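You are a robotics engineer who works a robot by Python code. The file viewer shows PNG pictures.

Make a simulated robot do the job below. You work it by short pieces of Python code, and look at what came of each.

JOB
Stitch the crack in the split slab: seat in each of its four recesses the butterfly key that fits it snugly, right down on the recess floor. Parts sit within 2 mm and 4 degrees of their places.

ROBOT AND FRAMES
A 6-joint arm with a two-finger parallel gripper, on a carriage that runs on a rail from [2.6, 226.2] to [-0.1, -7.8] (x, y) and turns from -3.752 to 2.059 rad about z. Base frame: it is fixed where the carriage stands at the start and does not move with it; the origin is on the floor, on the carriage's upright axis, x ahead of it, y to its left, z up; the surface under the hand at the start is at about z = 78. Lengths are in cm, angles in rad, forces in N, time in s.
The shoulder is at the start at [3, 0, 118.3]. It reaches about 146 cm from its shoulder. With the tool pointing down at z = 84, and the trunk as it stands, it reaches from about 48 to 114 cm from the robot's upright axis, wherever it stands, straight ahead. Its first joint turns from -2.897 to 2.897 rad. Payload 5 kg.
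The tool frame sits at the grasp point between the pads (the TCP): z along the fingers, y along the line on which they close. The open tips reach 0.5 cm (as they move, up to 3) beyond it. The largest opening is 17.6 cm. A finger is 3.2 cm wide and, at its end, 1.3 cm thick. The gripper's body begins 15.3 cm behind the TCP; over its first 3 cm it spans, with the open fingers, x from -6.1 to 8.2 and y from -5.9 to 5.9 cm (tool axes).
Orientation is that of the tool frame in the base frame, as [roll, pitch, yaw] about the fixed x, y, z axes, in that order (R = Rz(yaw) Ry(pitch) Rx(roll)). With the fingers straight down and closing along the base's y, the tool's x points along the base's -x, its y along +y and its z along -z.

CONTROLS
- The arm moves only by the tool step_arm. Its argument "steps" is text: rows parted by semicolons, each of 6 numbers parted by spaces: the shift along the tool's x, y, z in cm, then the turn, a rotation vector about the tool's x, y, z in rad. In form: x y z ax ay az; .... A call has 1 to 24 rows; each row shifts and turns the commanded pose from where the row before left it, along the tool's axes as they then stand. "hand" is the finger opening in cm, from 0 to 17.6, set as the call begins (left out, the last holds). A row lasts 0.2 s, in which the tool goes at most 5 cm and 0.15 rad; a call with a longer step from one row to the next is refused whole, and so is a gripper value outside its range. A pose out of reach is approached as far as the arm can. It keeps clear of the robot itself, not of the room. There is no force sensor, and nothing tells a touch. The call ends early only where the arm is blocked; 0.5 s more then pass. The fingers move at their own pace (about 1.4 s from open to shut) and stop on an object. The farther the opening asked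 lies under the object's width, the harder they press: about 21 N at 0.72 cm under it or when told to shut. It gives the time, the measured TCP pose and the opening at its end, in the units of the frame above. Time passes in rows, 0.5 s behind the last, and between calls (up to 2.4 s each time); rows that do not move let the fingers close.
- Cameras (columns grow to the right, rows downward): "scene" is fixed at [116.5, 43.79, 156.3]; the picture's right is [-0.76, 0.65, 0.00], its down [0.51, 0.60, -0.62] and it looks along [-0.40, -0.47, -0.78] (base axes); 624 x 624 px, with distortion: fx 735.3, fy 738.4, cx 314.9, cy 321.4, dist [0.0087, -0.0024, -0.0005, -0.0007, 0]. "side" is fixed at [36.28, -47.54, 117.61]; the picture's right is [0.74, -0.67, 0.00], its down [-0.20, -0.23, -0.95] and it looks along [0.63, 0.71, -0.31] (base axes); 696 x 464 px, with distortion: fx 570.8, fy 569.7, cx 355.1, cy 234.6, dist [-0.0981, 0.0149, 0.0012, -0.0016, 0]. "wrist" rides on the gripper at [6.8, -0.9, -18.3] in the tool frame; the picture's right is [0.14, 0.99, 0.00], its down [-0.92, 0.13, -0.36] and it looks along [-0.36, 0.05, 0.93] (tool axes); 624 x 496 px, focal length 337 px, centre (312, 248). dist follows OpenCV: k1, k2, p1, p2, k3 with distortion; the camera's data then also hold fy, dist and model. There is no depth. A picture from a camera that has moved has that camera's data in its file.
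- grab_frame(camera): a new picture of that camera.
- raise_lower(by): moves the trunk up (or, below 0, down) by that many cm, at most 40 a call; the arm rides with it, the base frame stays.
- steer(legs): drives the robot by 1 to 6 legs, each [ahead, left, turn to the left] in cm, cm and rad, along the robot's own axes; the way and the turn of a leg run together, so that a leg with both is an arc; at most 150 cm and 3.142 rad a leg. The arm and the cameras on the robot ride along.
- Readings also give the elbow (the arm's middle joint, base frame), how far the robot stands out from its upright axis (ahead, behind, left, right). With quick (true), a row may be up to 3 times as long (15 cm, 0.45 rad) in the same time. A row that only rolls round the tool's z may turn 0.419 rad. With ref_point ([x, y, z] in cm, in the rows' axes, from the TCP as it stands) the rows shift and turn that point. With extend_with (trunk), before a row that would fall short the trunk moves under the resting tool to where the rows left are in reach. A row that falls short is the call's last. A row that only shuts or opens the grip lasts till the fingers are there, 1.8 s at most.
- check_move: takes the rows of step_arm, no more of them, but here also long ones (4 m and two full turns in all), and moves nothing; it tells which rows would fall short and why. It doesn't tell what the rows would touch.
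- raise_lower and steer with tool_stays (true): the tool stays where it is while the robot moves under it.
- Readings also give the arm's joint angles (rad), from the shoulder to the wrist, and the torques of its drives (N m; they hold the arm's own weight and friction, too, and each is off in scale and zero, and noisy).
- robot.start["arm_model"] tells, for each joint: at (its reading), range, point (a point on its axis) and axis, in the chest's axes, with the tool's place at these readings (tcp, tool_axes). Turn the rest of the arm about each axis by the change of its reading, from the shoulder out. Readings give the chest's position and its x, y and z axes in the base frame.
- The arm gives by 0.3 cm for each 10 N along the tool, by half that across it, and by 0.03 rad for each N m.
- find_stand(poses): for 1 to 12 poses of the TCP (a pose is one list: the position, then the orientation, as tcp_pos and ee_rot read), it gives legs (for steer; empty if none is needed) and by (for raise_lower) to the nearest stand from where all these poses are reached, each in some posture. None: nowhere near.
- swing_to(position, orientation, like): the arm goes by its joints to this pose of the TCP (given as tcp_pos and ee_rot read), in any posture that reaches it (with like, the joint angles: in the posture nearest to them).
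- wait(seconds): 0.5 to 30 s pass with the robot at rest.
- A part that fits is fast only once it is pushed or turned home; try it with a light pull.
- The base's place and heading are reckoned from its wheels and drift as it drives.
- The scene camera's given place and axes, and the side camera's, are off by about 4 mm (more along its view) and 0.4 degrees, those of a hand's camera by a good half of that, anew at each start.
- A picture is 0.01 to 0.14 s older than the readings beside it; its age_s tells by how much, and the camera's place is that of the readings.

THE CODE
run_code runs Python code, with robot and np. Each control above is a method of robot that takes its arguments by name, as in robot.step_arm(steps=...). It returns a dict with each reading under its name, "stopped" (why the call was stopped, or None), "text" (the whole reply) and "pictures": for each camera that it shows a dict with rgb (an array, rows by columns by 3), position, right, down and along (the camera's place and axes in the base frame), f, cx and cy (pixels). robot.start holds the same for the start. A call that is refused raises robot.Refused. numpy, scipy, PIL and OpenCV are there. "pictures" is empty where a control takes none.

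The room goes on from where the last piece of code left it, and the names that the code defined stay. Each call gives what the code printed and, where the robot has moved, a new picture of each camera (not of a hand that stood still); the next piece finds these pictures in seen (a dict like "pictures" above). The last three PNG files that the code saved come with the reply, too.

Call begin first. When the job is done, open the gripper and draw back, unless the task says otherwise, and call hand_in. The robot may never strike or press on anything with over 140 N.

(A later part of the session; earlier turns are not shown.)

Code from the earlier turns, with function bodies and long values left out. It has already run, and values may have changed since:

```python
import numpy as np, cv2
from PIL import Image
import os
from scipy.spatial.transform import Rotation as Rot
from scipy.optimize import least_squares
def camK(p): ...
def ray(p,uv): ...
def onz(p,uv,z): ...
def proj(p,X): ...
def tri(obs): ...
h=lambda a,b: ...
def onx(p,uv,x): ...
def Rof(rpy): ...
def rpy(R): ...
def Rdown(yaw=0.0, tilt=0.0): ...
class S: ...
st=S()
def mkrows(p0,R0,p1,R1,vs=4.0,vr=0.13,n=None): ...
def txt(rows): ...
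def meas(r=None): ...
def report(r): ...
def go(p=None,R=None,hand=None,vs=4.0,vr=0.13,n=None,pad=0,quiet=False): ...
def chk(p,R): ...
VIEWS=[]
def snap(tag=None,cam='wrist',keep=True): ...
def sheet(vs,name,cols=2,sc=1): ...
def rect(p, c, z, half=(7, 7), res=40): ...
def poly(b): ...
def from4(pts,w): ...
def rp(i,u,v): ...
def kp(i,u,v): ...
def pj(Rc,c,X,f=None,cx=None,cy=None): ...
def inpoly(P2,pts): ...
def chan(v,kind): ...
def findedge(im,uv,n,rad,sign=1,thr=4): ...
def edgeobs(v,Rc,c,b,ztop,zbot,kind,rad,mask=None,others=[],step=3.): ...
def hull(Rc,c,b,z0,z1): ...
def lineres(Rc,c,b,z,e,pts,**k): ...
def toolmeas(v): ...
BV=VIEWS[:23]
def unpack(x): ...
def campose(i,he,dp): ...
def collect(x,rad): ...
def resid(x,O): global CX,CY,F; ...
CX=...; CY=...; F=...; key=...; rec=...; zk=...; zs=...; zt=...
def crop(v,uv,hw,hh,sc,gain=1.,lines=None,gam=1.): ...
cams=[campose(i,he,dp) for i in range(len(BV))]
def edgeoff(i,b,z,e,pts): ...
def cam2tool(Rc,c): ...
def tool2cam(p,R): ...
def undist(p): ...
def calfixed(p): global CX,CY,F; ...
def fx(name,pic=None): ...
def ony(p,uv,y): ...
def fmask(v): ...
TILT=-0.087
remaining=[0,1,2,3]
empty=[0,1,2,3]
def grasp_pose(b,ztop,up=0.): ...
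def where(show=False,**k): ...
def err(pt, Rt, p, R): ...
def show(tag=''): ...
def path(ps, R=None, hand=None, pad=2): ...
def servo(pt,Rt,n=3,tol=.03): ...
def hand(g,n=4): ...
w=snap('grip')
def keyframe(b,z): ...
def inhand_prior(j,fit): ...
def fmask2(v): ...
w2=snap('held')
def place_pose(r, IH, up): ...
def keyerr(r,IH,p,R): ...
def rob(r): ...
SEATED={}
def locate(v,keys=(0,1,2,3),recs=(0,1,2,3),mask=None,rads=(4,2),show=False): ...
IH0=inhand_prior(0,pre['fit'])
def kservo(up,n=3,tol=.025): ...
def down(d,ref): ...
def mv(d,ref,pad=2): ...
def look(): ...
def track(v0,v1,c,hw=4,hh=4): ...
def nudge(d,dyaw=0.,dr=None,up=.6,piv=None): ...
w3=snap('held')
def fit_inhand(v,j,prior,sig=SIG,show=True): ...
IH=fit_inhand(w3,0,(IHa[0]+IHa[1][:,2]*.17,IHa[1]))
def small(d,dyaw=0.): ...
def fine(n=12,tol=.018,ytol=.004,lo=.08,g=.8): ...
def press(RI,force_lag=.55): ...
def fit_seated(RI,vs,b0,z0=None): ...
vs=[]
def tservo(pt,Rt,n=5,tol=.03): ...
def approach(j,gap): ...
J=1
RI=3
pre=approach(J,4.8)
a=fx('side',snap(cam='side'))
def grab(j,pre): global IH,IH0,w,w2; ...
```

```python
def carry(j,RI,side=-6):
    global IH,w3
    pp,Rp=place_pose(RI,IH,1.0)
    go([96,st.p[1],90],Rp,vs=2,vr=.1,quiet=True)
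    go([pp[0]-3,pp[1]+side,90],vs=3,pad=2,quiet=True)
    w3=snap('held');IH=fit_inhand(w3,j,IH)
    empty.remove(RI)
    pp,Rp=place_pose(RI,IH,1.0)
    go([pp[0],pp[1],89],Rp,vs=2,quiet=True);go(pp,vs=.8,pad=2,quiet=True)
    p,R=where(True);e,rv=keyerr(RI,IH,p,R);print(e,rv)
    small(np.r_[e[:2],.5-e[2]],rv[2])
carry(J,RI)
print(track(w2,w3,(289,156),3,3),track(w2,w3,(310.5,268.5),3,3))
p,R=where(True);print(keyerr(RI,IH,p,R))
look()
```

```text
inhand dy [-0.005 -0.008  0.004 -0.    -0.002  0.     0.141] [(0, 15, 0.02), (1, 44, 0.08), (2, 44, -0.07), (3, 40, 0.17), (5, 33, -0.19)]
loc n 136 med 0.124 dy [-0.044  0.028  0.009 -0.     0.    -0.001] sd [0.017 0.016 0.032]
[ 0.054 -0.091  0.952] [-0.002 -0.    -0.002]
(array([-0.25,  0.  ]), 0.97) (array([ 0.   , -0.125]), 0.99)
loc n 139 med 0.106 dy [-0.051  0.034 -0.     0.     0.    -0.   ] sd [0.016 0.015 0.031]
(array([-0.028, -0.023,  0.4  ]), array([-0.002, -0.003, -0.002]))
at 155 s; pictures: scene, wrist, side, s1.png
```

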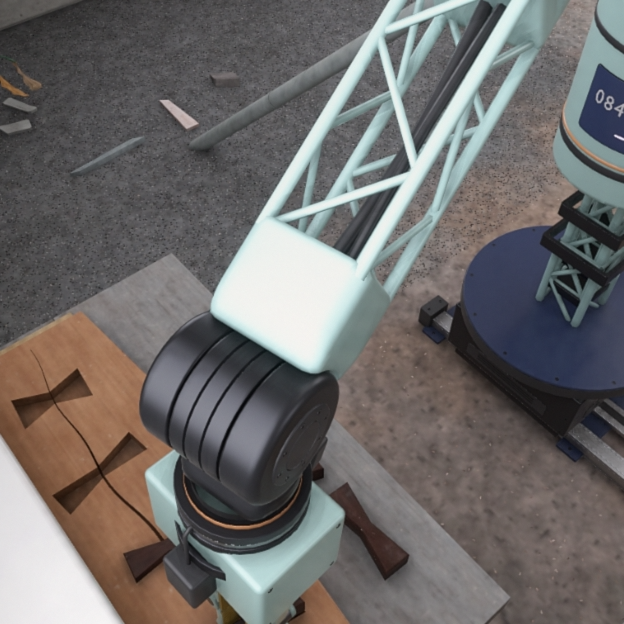

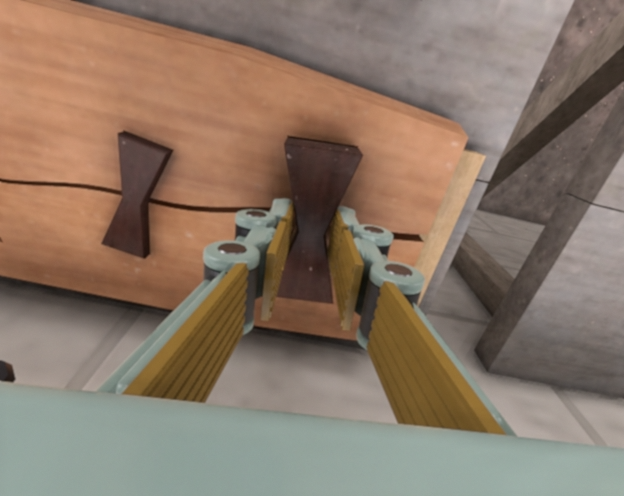

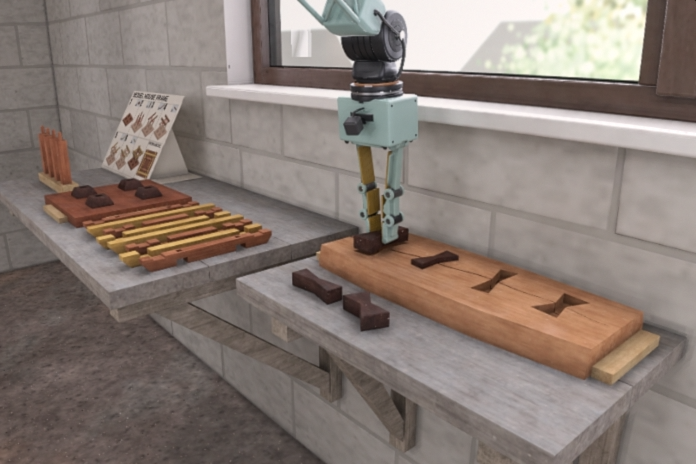

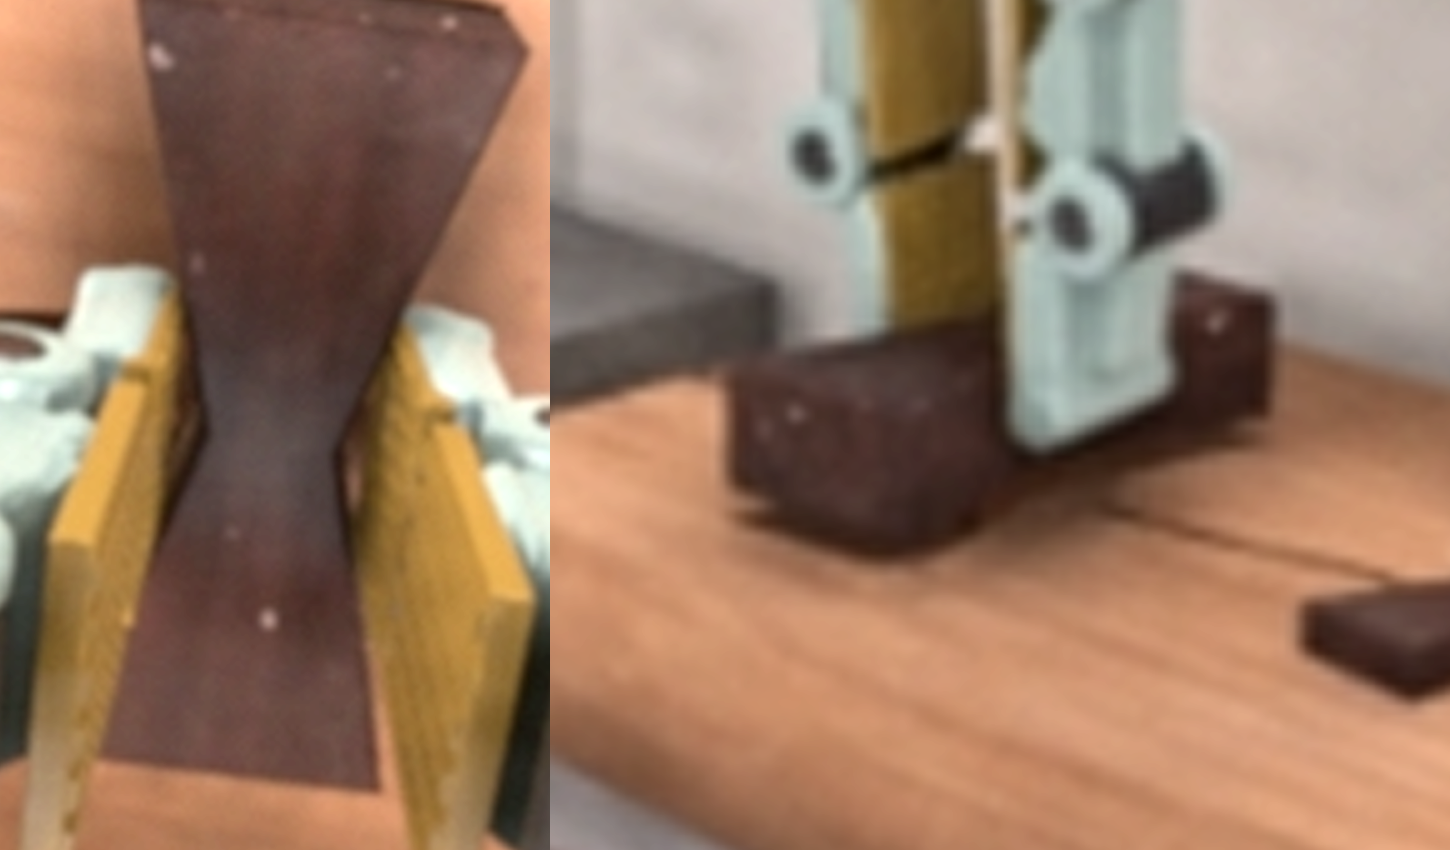

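```python
from scipy.ndimage import gaussian_filter
RES=20;X0,Y0=98.,-23.;NX,NY=int(21*RES),int(58*RES)
GX,GY=np.meshgrid(X0+np.arange(NX)/RES,Y0+np.arange(NY)/RES,indexing='ij')
GP=np.c_[GX.ravel(),GY.ravel(),np.full(GX.size,zs)]
def topmap(v,Rc,c,held=False):
    uv=pj(Rc,c,GP).reshape(NX,NY,2).astype(np.float32)
    a=v['rgb'].astype(np.float32);g=np.log(a[...,0]*.5+a[...,1]*.5+20)
    m=fmask(v).copy()
    for j in range(4):
        cv2.fillPoly(m,[hull(Rc,c,rec[j]+[0,0,0,.5,.5,0],zs,zs+1).astype(np.int32)],1)
    if held: m[125:315,265:372]=1
    m=cv2.dilate(m,np.ones((5,5)))
    ok=cv2.remap((m==0).astype(np.float32),uv[...,0],uv[...,1],cv2.INTER_LINEAR,borderValue=0)>.99
    I=cv2.remap(g,uv[...,0],uv[...,1],cv2.INTER_CUBIC,borderMode=cv2.BORDER_REPLICATE)
    rgb=cv2.remap(v['rgb'],uv[...,0],uv[...,1],cv2.INTER_LINEAR)
    o=ok.astype(np.float32);nb=lambda s_:cv2.GaussianBlur(I*o,(0,0),s_)/np.maximum(cv2.GaussianBlur(o,(0,0),s_),1e-3)
    return nb(1.5)-nb(6),cv2.erode(ok.astype(np.uint8),np.ones((7,7)))>0,rgb
REF=[]
for i in(1,2,3,4): REF.append((cams[i][1],*topmap(BV[i],*cams[i])))
Image.fromarray(np.vstack([r[3]*r[2][...,None] for r in (REF[0],REF[3])]).astype(np.uint8)).save('s1.png')
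Image.fromarray(np.vstack([np.clip(128+r[1]*r[2]*1500,0,255) for r in (REF[0],REF[3])]).astype(np.uint8)).save('s2.png')
```

```text
at 155 s; pictures: s1.png, s2.png
```

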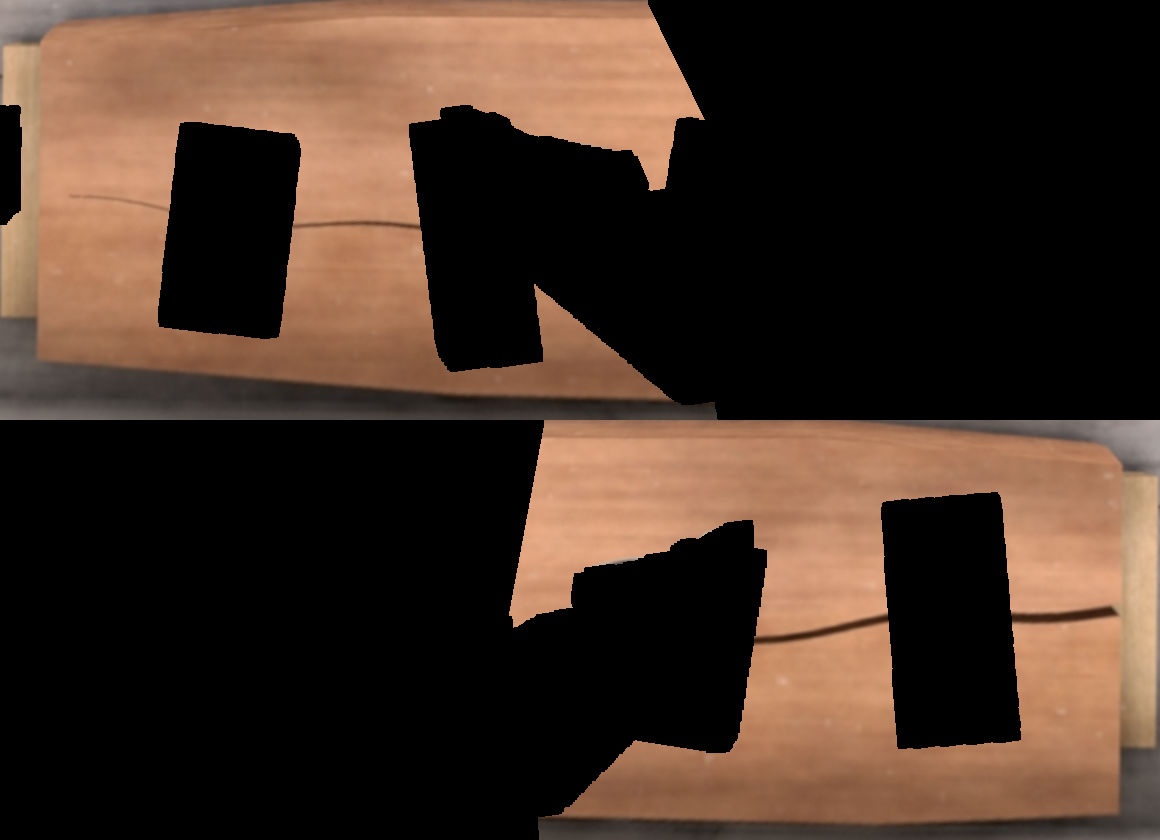

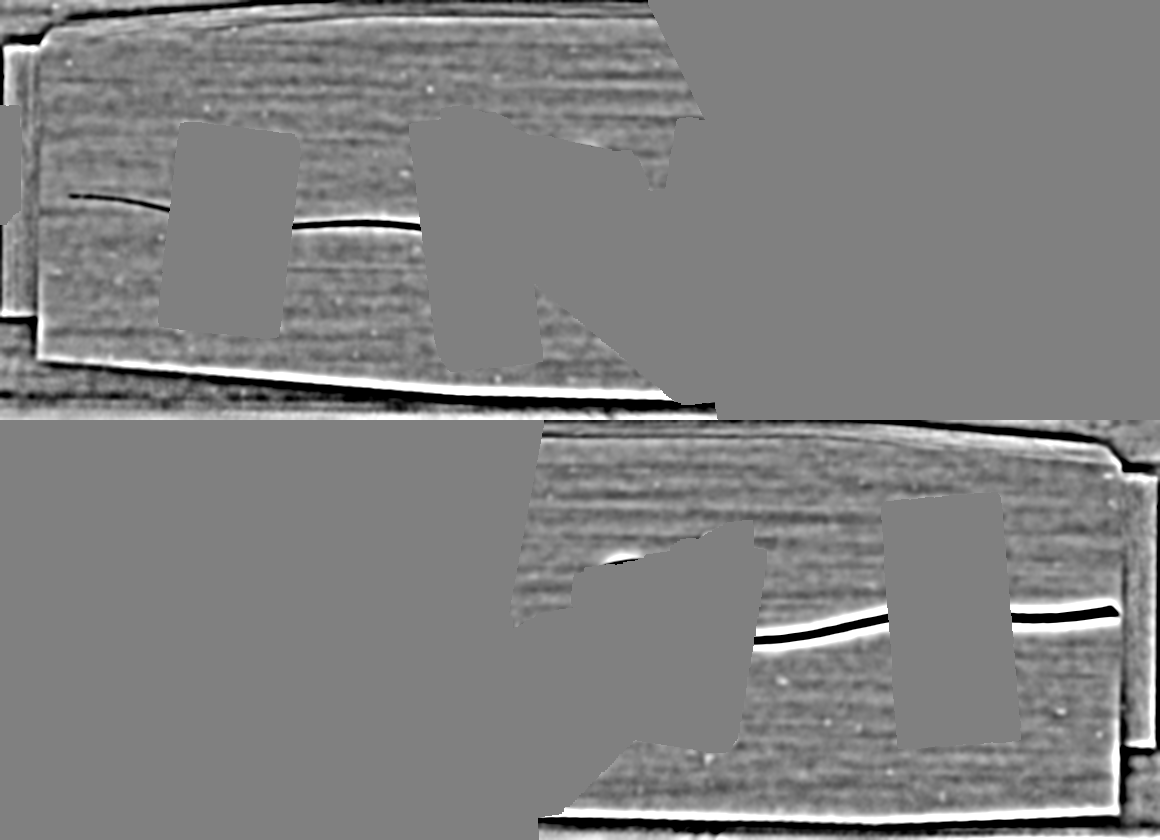

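```python
INT=np.zeros((NX,NY),np.uint8)
cv2.fillPoly(INT,[np.array([(55,55),(350,32),(830,32),(1000,50),(1105,66),(1105,380),(880,388),(520,382),(300,366),(55,342)])],1)
INT=INT>0
acc=np.zeros((NX,NY));wt=np.zeros((NX,NY))
for v,cm in [(BV[i],cams[i]) for i in(1,2,3,4,5,10,11,12,13,14,15,17,18,19)]+[(v,tool2cam(*v['fit'])) for v in vs]:
    D_,ok,_=topmap(v,*cm);d=GP-cm[1];ww_=(abs(d[:,2])/np.linalg.norm(d,axis=1)**3).reshape(NX,NY)**2*ok
    acc+=D_*ww_;wt+=ww_
MAP=(acc/np.maximum(wt,1e-20)).astype(np.float32);MOK=INT&(wt>0)
gx,gy=np.gradient(MAP)
def patches(v,Rc,c,held=True):
    D_,ok,_=topmap(v,Rc,c,held);ok=ok&MOK;out=[];S_=30
    for i in range(0,NX-S_,S_):
        for j in range(0,NY-S_,S_):
            sl=np.s_[i:i+S_,j:j+S_];m=ok[sl]
            if m.sum()<300: continue
            A=np.c_[gx[sl][m],gy[sl][m],MAP[sl][m],np.ones(m.sum())];b=D_[sl][m]
            so,*_=np.linalg.lstsq(A,b,rcond=None);g=so[2]
            if not .5<g<1.8: continue
            s2=np.var(b-A@so);C=np.linalg.inv(A.T@A)[:2,:2]*s2*25/g**2/RES**2+np.eye(2)*.012**2
            X=np.array([GX[sl][m].mean(),GY[sl][m].mean(),zs]);d=-so[:2]/g/RES
            out.append((X,pj(Rc,c,(X+np.r_[d,0])[None])[0],np.linalg.cholesky(np.linalg.inv(C)).T))
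    return [np.array(z) for z in zip(*out)]
def locate(v,keys=(0,1,2,3),recs=(0,1,2,3),mask=None,rads=(4,2,2),show=False,tex=None,edges=True):
    p,R=toolmeas(v);y=np.zeros(6)
    if tex is None: tex=p[0]>103
    def cam(y): return tool2cam(p+y[:3],Rot.from_rotvec(y[3:]).as_matrix()@R)
    for it,rad in enumerate(rads):
        Rc,c=cam(y);OO=[]
        for j in recs:
            for e,bot,pts in edgeobs(v,Rc,c,rec[j],zs,zs,'r',rad,mask=mask,step=2.): OO.append((rec[j],zs,e,pts))
        for j,(b,z) in SEATED.items():
            for e,bot,pts in edgeobs(v,Rc,c,b,z,zs,'k',rad,mask=mask,step=2.): OO.append((b,zs if bot else z,e,pts))
        for j in keys:
            oth=[hull(Rc,c,key[k],zk,zt) for k in keys if k!=j]
            for e,bot,pts in edgeobs(v,Rc,c,key[j],zk,zt,'k',rad,others=oth,mask=mask,step=2.): OO.append((key[j],zt if bot else zk,e,pts))
        PT=patches(v,Rc,c) if tex and it>0 else []
        def rs(y):
            Rc,c=cam(y);r=[rob(np.concatenate([lineres(Rc,c,b,z,e,pts) for b,z,e,pts in OO])/.4)*(.6 if edges or it==0 else 0)]
            if PT:
                X,uv,L=PT;d=np.c_[(uv[:,0]-CX)/F,(uv[:,1]-CY)/F,np.ones(len(uv))]@Rc.T
                Z=c+d*((zs-c[2])/d[:,2])[:,None];r.append(2*rob(np.einsum('nij,nj->ni',L,(Z-X)[:,:2]).ravel()/2))
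            return np.r_[np.concatenate(r),y[:3]/.05,y[3:]/.001]
        so=least_squares(rs,y,x_scale=[.05]*3+[.001]*3);y=so.x
    cov=np.linalg.inv(so.jac.T@so.jac)
    if show: print('loc n',len(so.fun)-6,'patches',len(PT[0]) if PT else 0,'dy',y,'sd',np.sqrt(np.diag(cov))[:3])
    return p+y[:3],Rot.from_rotvec(y[3:]).as_matrix()@R
v=VIEWS[-1]
for tex,ed in[(False,True),(True,True),(True,False)]:
    p,R=locate(v,keys=tuple(remaining),recs=tuple(empty),mask=fmask(v),show=True,tex=tex,edges=ed);print(keyerr(RI,IH,p,R))
Image.fromarray(np.clip(128+MAP*MOK*1500,0,255).astype(np.uint8)).save('s2.png')
```

```text
loc n 139 patches 0 dy [-0.051  0.034 -0.     0.     0.    -0.   ] sd [0.016 0.015 0.031]
(array([-0.028, -0.023,  0.4  ]), array([-0.002, -0.003, -0.002]))
loc n 387 patches 124 dy [-0.059  0.029  0.     0.001 -0.     0.   ] sd [0.004 0.004 0.008]
(array([-0.021, -0.02 ,  0.401]), array([-0.002, -0.002, -0.002]))
loc n 387 patches 124 dy [-0.059  0.029  0.     0.001 -0.     0.   ] sd [0.004 0.004 0.009]
(array([-0.021, -0.02 ,  0.401]), array([-0.002, -0.002, -0.002]))
at 155 s; pictures: s2.png
```

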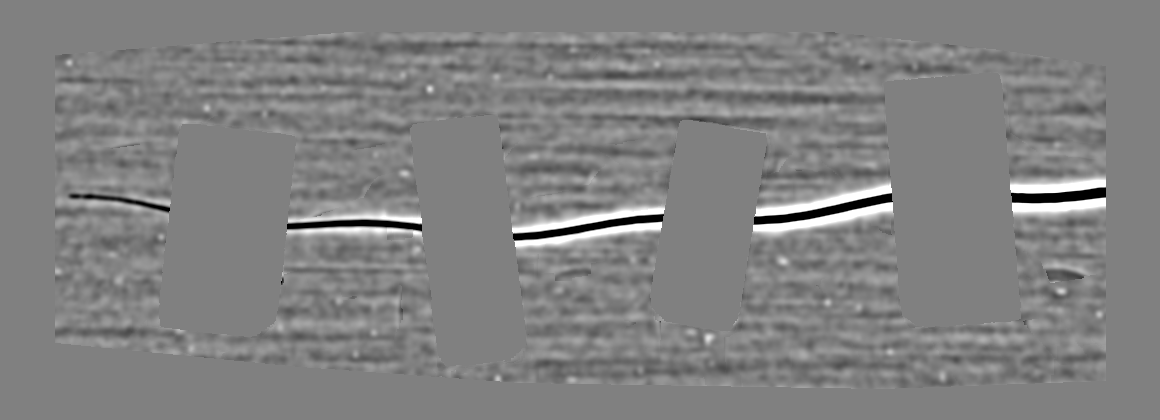

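```python
_keyerr=keyerr
def keyerr(r,IH,p,R):
    e,rv=_keyerr(r,IH,p,R);e[0]-=.015;return e,rv
def insert(spots,depth=.75):
    ok,p,e=fine(n=16,tol=.02,lo=.06)
    print('aligned',ok)
    if not ok: return False
    ref=p[2]-st.p[2]
    for i in range(7):
        lag,e=mv([e[0]*.5,e[1]*.5,-.14 if i<2 else -.18],ref,pad=1)
        tr=[track(w3,VIEWS[-1],c,3,3) for c in spots];print('   ',tr)
        if lag>.14 or max(abs(t[0]).max() for t in tr)>.6: return False
        if e[2]<-depth: return True
    return True
def look():
    v=VIEWS[-1]
    A=crop(v,(312,220),58,90,5,1.6,[])
    a=fx('side',snap(cam='side'));B=crop(a,proj(a,[*rec[RI,:2],83])[0],45,45,10,1.3)
    Image.fromarray(np.hstack([A,B])).save('s1.png')
res=insert([(289,156),(310.5,268.5)]);print(res)
look()
```

```text
key [-0.036 -0.018  0.399] mrad [-1.887 -2.207 -2.201]
  key [ 0.018 -0.093  0.165] mrad [-2.048 -0.141 -2.154]
  key [0.017 0.057 0.066] mrad [-3.016 -1.052 -2.416]
  key [0.014 0.046 0.164] mrad [-2.461 -0.527 -2.274]
  key [0.012 0.05  0.152] mrad [-2.736 -0.59  -2.448]
  key [ 0.093 -0.023  0.231] mrad [-2.308  0.213 -1.988]
  key [-0.061 -0.039 -0.067] mrad [-0.626 -1.966 -1.84 ]
  key [-0.     0.04   0.061] mrad [-3.163  0.198 -2.427]
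  key [ 0.069 -0.028  0.147] mrad [-2.546  0.13  -2.106]
  key [-0.017  0.026  0.248] mrad [-2.518 -1.333 -2.366]
  key [-0.028  0.023  0.082] mrad [-2.742 -0.782 -2.281]
  key [ 0.03  -0.037  0.196] mrad [-2.035  0.426 -2.19 ]
  key [-0.007 -0.019  0.06 ] mrad [-2.164 -0.641 -2.058]
aligned True
key [-0.009 -0.025 -0.064] mrad [-1.379 -1.284 -2.025] lag 0.016 tq [2.03, -87.79, 1.56, -20.66, 0.17, -0.3, -0.12] gap 2.73
    [(array([0., 0.]), 0.98), (array([0.   , 0.125]), 0.99)]
key [-0.014  0.003 -0.158] mrad [-1.955  0.125 -1.278] lag 0.062 tq [1.23, -85.76, 0.51, -21.89, 0.33, -0.48, 0.12] gap 2.73
    [(array([ 0.   , -0.125]), 0.97), (array([0.   , 0.125]), 0.99)]
key [-0.038  0.002 -0.331] mrad [-0.198 -0.338 -0.245] lag 0.069 tq [1.47, -86.75, 1.76, -18.97, 0.49, -0.42, 0.01] gap 2.73
    [(array([0., 0.]), 0.98), (array([0.   , 0.125]), 0.99)]
key [-0.032  0.002 -0.481] mrad [-1.469 -2.048 -0.349] lag 0.099 tq [-0.8, -85.75, 1.63, -19.36, 0.36, -0.25, -0.05] gap 2.73
    [(array([0., 0.]), 0.98), (array([0.   , 0.125]), 0.99)]
key [-0.031  0.002 -0.759] mrad [-0.922 -2.111 -0.466] lag 0.001 tq [1.89, -87.91, 3.06, -20.86, 0.47, -0.47, -0.03] gap 2.73
    [(array([0.125, 0.   ]), 0.98), (array([0.   , 0.125]), 0.99)]
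True
at 164 s; pictures: scene, wrist, side, s1.png
```

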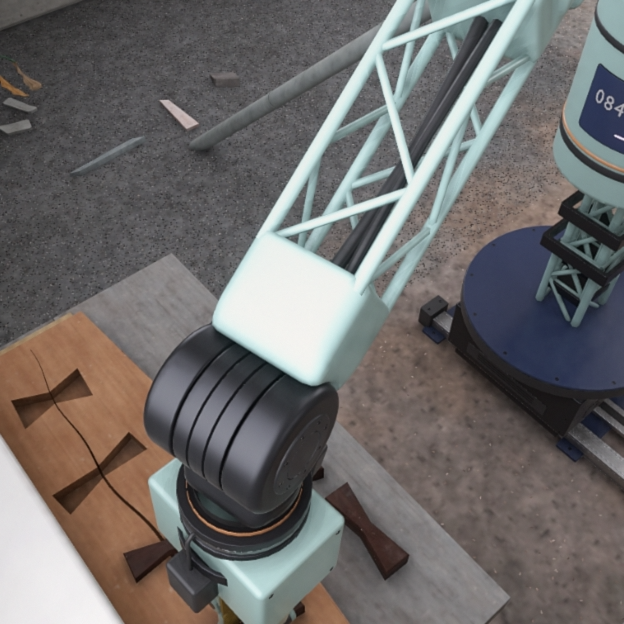

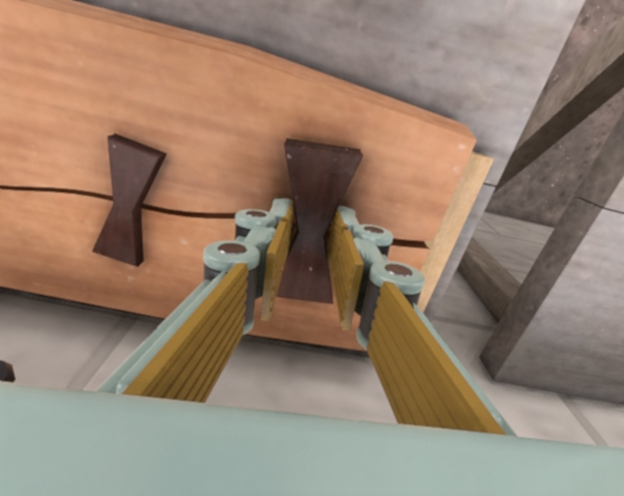

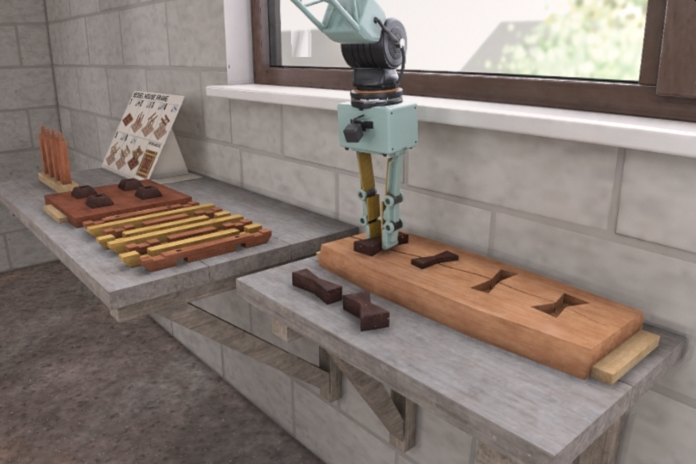

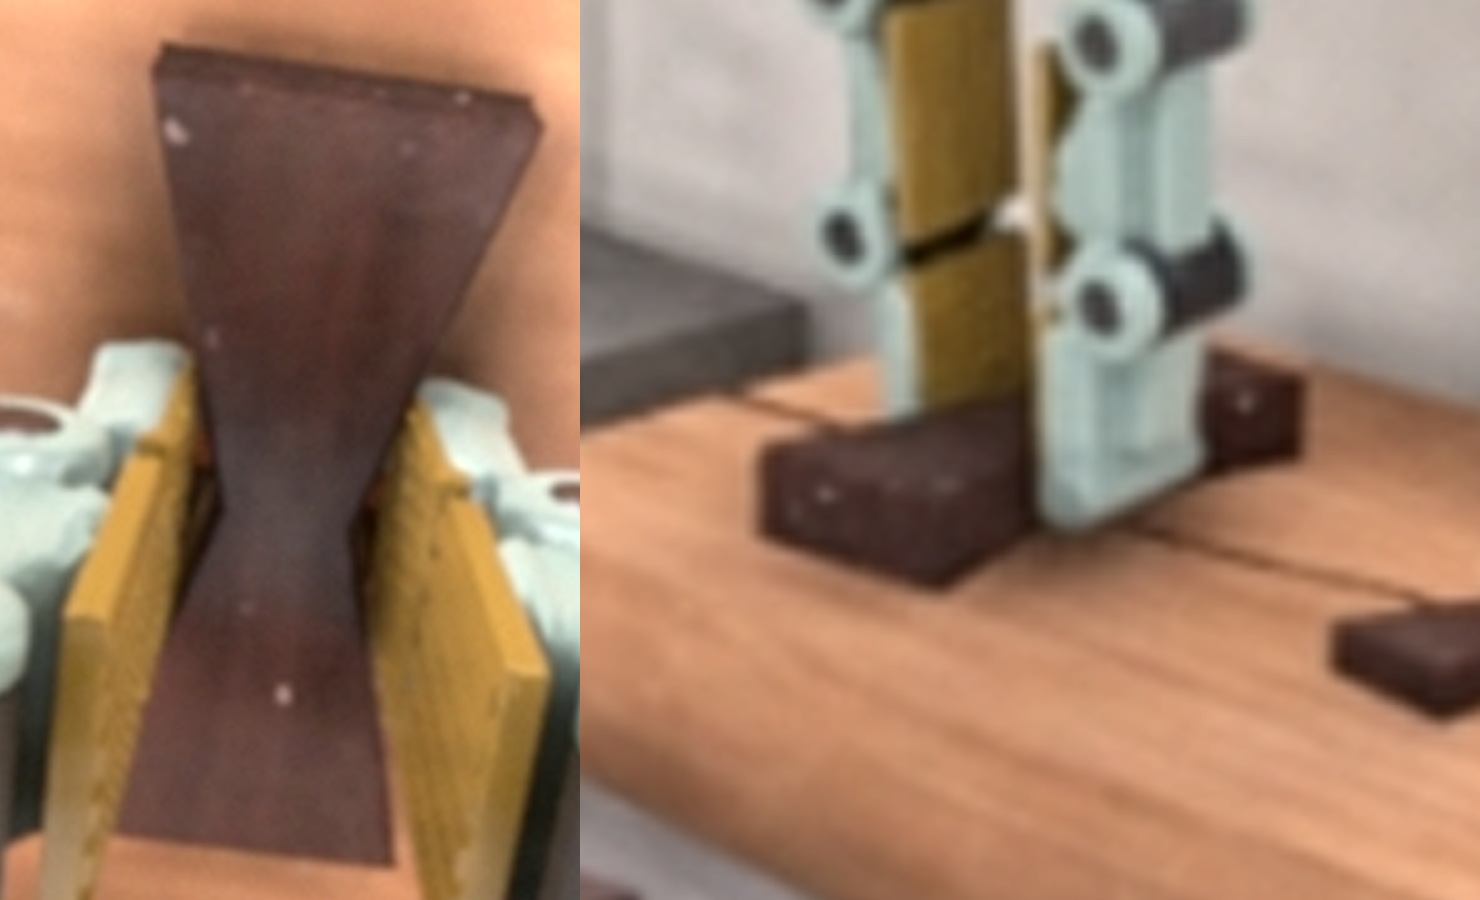

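```python
path([st.p-[0,0,.2]],pad=1)
hand(4.0,5)
p,R=where();look();os.replace('s1.png','s0.png')
b_,z_=fit_seated(RI,[VIEWS[-1]],rec[RI])
if z_-zs<1.0: press(RI)
```

```text
gap 3.97 None
seated 3 [ 0.03   0.016 -0.     0.083  0.071  0.031] top over slab 0.7351564504187706 med 0.06393615158903831 194
gap 0.0 None
tip corner over slab 1.012 lag 0.041 [0.7, -85.31, 1.64, -20.63, 0.43, -0.34, 0.05] 0.0
tip corner over slab 0.829 lag 0.057 [1.48, -85.24, 2.73, -19.03, 0.26, -0.52, -0.03] 0.0
tip corner over slab 0.826 lag 0.253 [2.01, -81.89, 2.71, -16.56, 0.41, -0.27, -0.24] 0.0
tip corner over slab 0.819 lag 0.445 [2.36, -77.59, 1.33, -16.13, 0.16, -0.67, -0.23] 0.0
tip corner over slab 0.810 lag 0.636 [0.52, -73.93, 2.42, -14.74, 0.19, -0.63, -0.19] 0.0
at 174 s; pictures: scene, wrist, side, s0.png, s1.png
```

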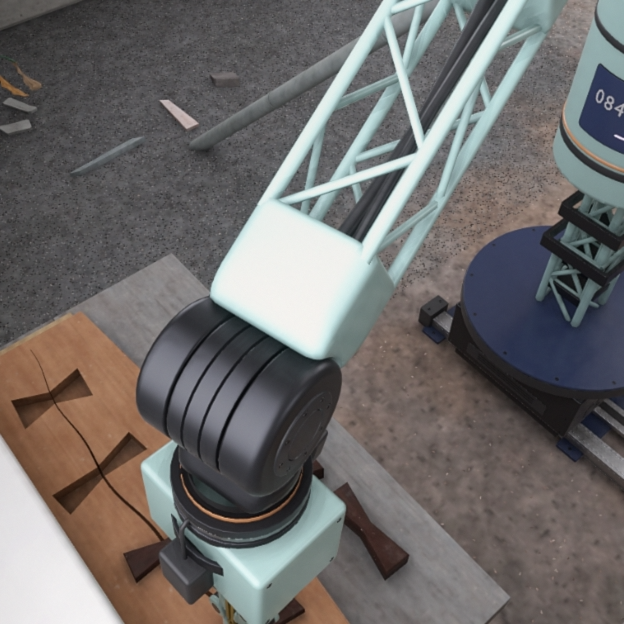

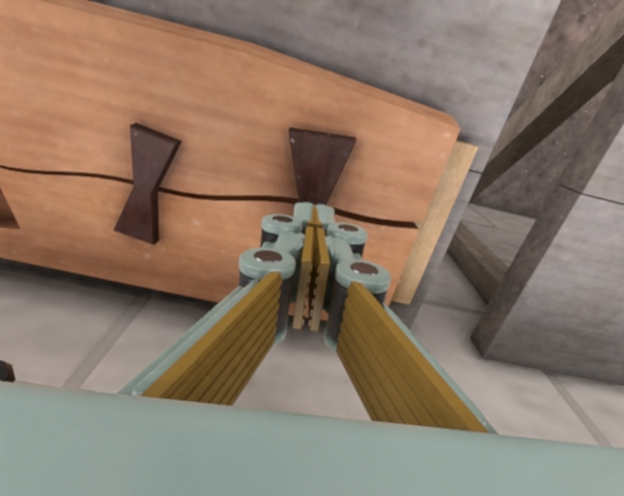

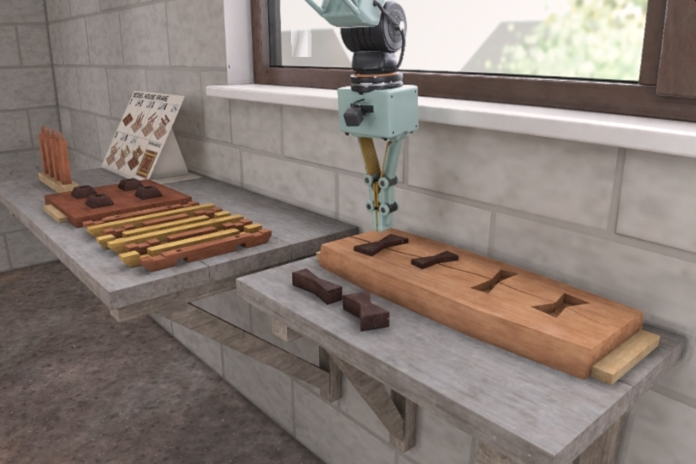

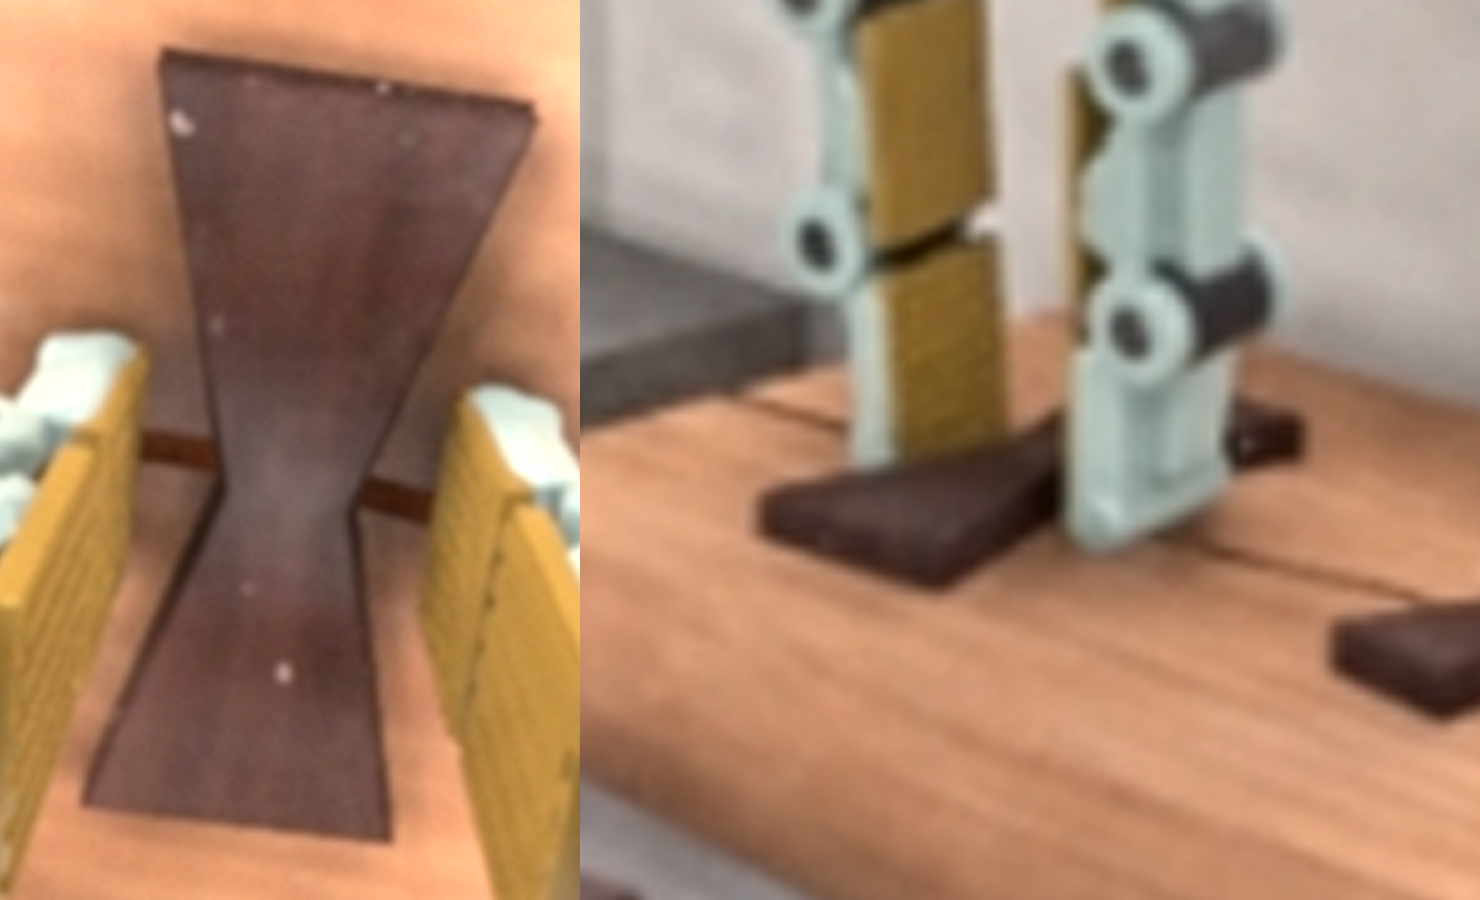

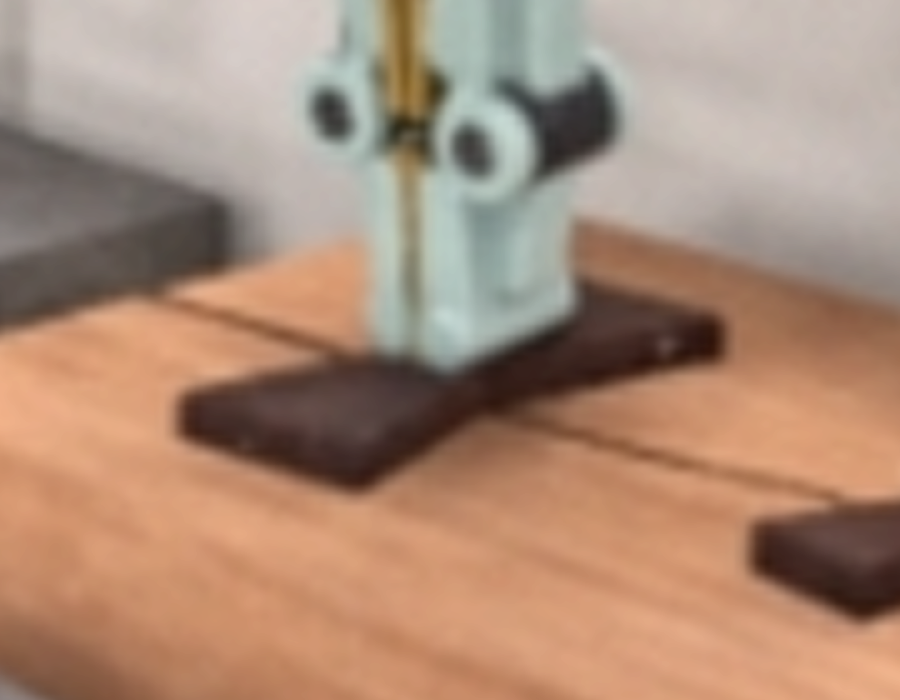

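```python
J=2;RI=0
pre=approach(J,5.0)
a=fx('side',snap(cam='side'));Image.fromarray(crop(a,proj(a,[*key[J,:2],81])[0],50,45,8,1.3)).save('s0.png')
pg,Rg=grasp_pose(key[J],zk,0);e,er=err(pg,Rg,*pre['fit'])
if abs(e).max()<.16: grab(J,pre)
```

```text
loc n 398 patches 0 dy [-0.024 -0.053 -0.103 -0.001  0.001 -0.001] sd [0.006 0.007 0.012]
[0.052 0.073 0.185] [0.001 0.001 0.   ]
  err [0.062 0.021 0.067] mrad [-1.443  1.148 -0.166]
  err [-0.012 -0.04  -0.19 ] mrad [ 0.131  2.073 -0.258]
  err [-0.014 -0.048  0.085] mrad [-0.703  0.916 -0.426]
  err [ 0.072  0.046 -0.077] mrad [-0.297  1.933 -0.401]
  err [-0.019 -0.043  0.083] mrad [-0.148  0.559 -0.462]
  err [-0.005 -0.028 -0.061] mrad [ 0.764  1.244 -0.37 ]
gap 3.35 None
gap 2.9 None
expected 2.8907232674977026
[-0.015 -0.007  1.76 ]
inhand dy [ 0.006 -0.003 -0.001  0.001  0.001 -0.    -0.038] [(0, 10, 0.54), (1, 31, -0.18), (2, 43, -0.01), (3, 32, -0.18), (4, 29, 0.1), (5, 39, 0.13)]
inhand dy [ 0.006 -0.035 -0.001 -0.002  0.001 -0.004 -0.058] [(0, 6, 0.51), (1, 12, -0.39), (2, 43, -0.01), (3, 22, -0.04), (5, 33, 0.05)]
inhand dy [ 0.003 -0.022  0.003 -0.001 -0.001 -0.002  0.175] [(0, 9, 0.29), (1, 34, 0.08), (2, 43, -0.06), (3, 27, 0.14), (4, 3, 0.43), (5, 30, -0.17)]
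inhand dy [-0.035 -0.022  0.111 -0.001 -0.002 -0.001  0.389] [(0, 9, 0.21), (1, 33, 0.01), (2, 43, -0.01), (3, 27, 0.02), (4, 3, 0.18), (5, 30, 0.0)]
at 188 s; pictures: scene, wrist, side, s0.png, s1.png
```

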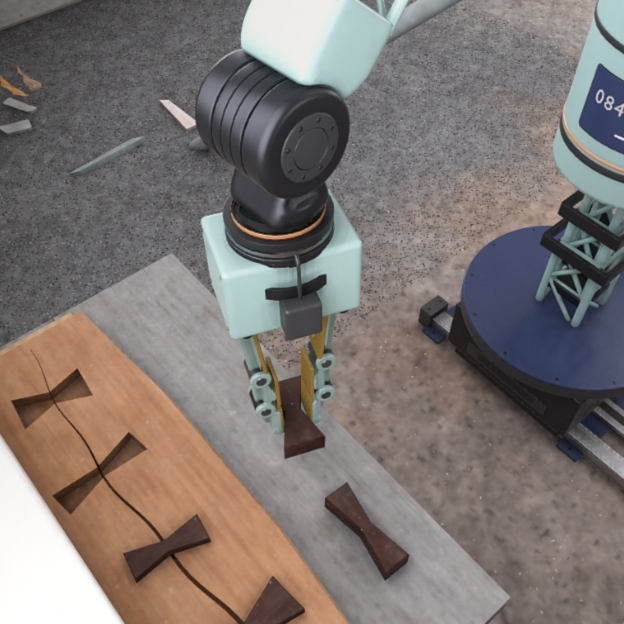

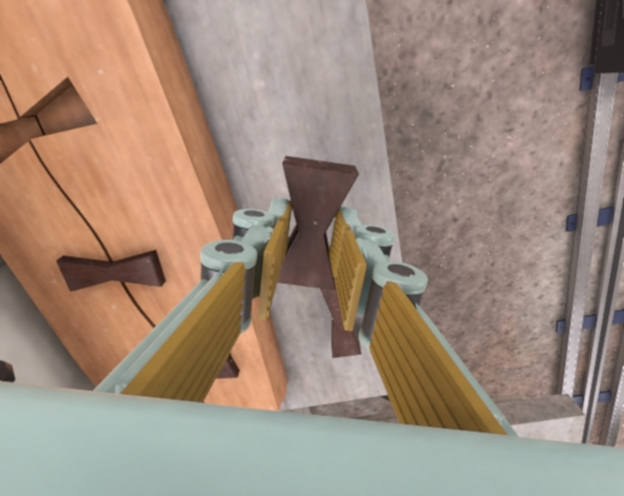

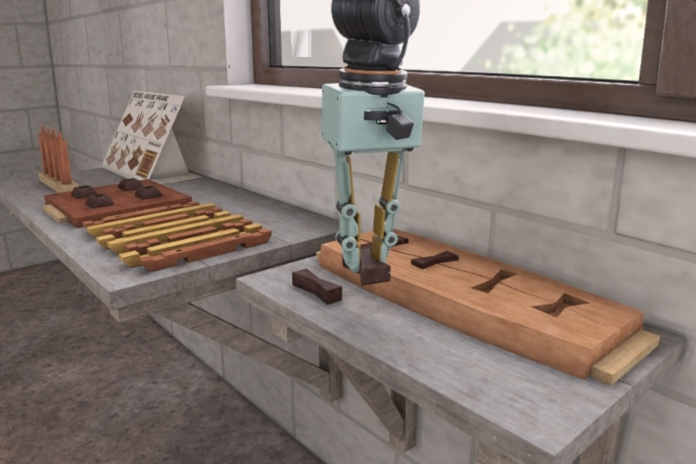

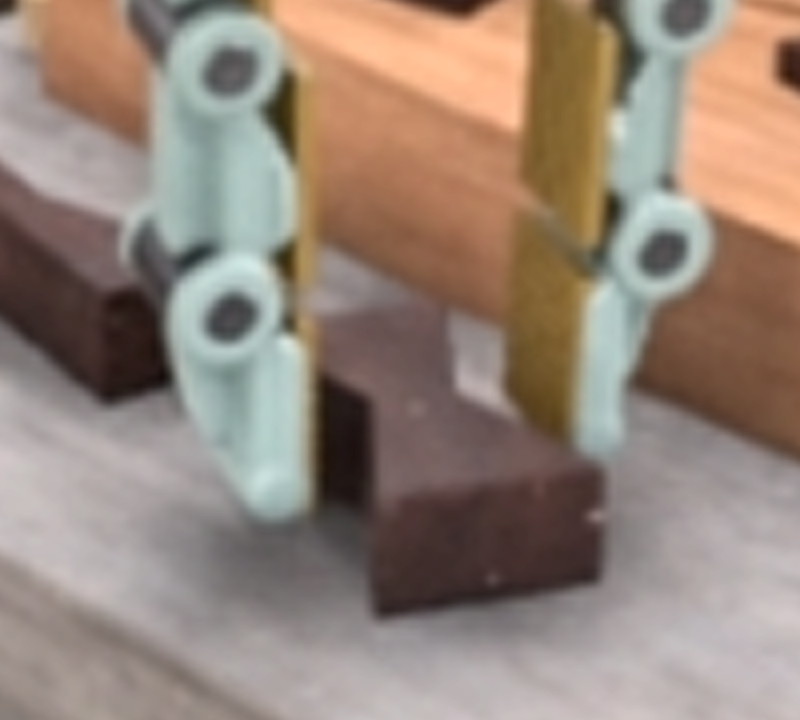

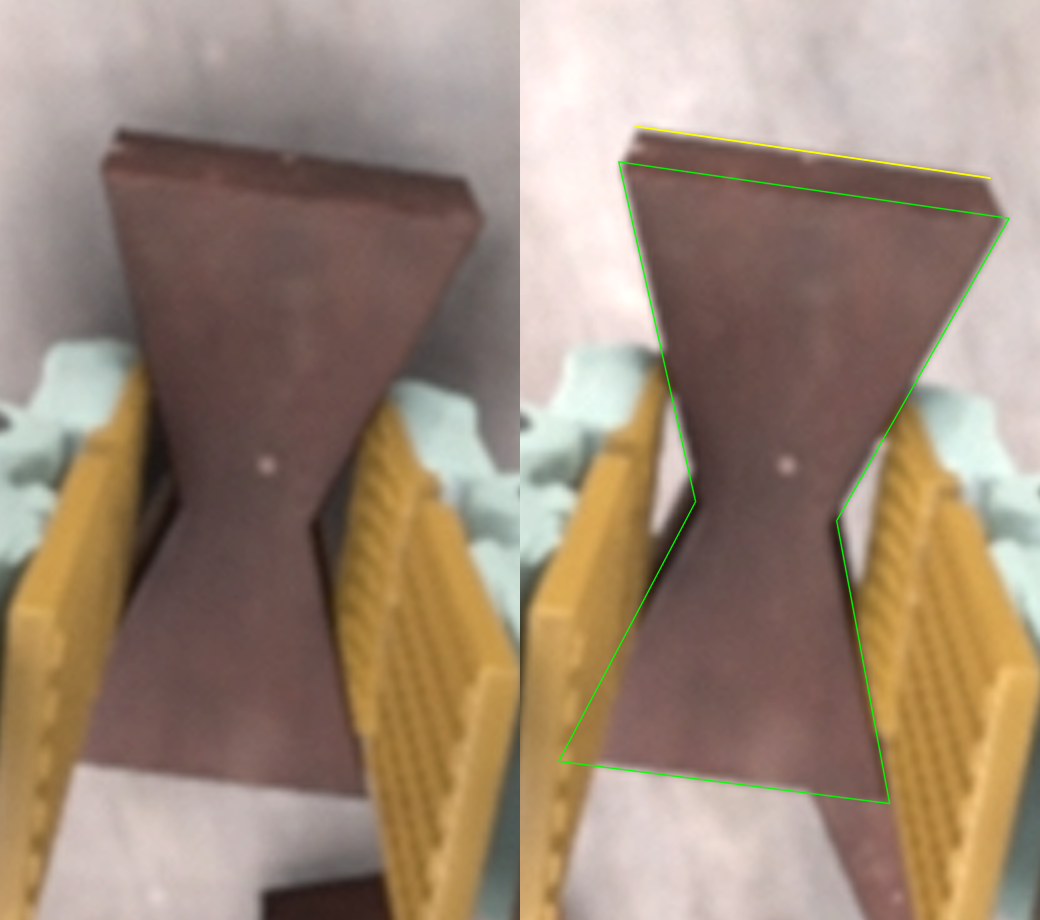

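```python
carry(J,RI,side=6)
spots=[(315,222.6),(301,283)]
print([track(w2,w3,c,3,3) for c in spots])
res=insert(spots[:1]);print(res)
look()
```

```text
inhand dy [-0.007 -0.003  0.002 -0.001 -0.001  0.001  0.163] [(0, 9, 0.3), (1, 34, 0.05), (2, 43, -0.05), (3, 29, 0.06), (4, 5, 0.43), (5, 33, -0.09)]
loc n 437 patches 130 dy [-0.009 -0.033  0.067  0.001 -0.001  0.   ] sd [0.004 0.004 0.007]
[ 0.027 -0.025  0.9  ] [ 0.002 -0.001  0.001]
[(array([-0.125,  0.   ]), 0.95), (array([0.25 , 0.125]), 1.0)]
  key [0.088 0.053 0.551] mrad [ 1.458 -1.272  0.678]
  key [-0.068  0.042  0.204] mrad [ 1.767 -1.896  0.689]
  key [ 0.004 -0.026  0.01 ] mrad [ 1.879 -0.967  0.614]
  key [ 0.007 -0.031  0.136] mrad [ 1.832 -1.082  0.56 ]
  key [-0.    -0.031  0.275] mrad [ 1.91  -0.886  0.608]
  key [0.064 0.054 0.102] mrad [ 1.475 -0.986  0.543]
  key [ 0.003 -0.029  0.296] mrad [ 1.998 -0.915  0.71 ]
  key [-0.006 -0.024 -0.033] mrad [ 2.155 -0.685  0.712]
  key [ 0.002 -0.027  0.035] mrad [ 1.522 -1.475  0.552]
  key [-0.084  0.031  0.25 ] mrad [ 1.668 -1.669  0.454]
  key [ 0.047 -0.054  0.001] mrad [ 2.127 -0.809  0.677]
  key [0.033 0.088 0.116] mrad [ 0.918 -1.644  0.577]
  key [-0.08  -0.024  0.224] mrad [ 1.967 -1.549  0.561]
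  key [-0.022  0.047  0.021] mrad [ 1.249 -1.719  0.53 ]
  key [ 0.061 -0.018  0.166] mrad [2.478 0.164 0.752]
  key [-0.027 -0.028  0.017] mrad [ 2.003 -0.621  0.645]
  key [-0.001  0.018  0.153] mrad [ 1.288 -1.519  0.634]
aligned True
key [-0.015  0.013 -0.012] mrad [ 1.845 -1.581  0.612] lag -0.026 tq [1.17, -87.85, 0.37, -19.66, 0.53, -0.63, -0.11] gap 2.9
    [(array([ 0.125, -0.125]), 0.96)]
key [-0.014  0.014 -0.116] mrad [ 1.772 -1.45   0.683] lag 0.010 tq [2.1, -87.34, 2.25, -19.63, 0.17, -0.27, 0.13] gap 2.9
    [(array([ 0.   , -0.125]), 0.97)]
key [-0.     0.016 -0.261] mrad [ 1.463 -1.821  0.632] lag 0.046 tq [0.12, -84.55, 2.06, -20.19, 0.29, -0.62, -0.23] gap 2.9
    [(array([0.125, 0.   ]), 0.97)]
key [ 0.029  0.014 -0.47 ] mrad [ 1.624 -0.364  0.814] lag 0.016 tq [2.07, -85.15, 2.12, -17.87, 0.43, 1.39, -0.22] gap 2.9
    [(array([ 0.125, -0.125]), 0.96)]
key [ 0.029  0.028 -0.646] mrad [ 1.498 -0.363  1.043] lag 0.020 tq [2.8, -88.45, 1.92, -20.67, 0.58, 0.09, -0.02] gap 2.9
    [(array([ 0.125, -0.125]), 0.96)]
key [ 0.039  0.027 -0.74 ] mrad [ 1.53  -1.629  0.824] lag 0.106 tq [0.77, -85.21, 0.52, -19.55, 0.29, -0.35, -0.21] gap 2.9
    [(array([ 0.   , -0.125]), 0.97)]
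key [-0.016 -0.002 -0.957] mrad [ 3.68  -3.245  0.543] lag 0.070 tq [1.35, -86.04, 1.96, -19.66, 0.81, -0.69, 0.03] gap 2.9
    [(array([0.125, 0.   ]), 0.96)]
True
at 209 s; pictures: scene, wrist, side, s1.png
```

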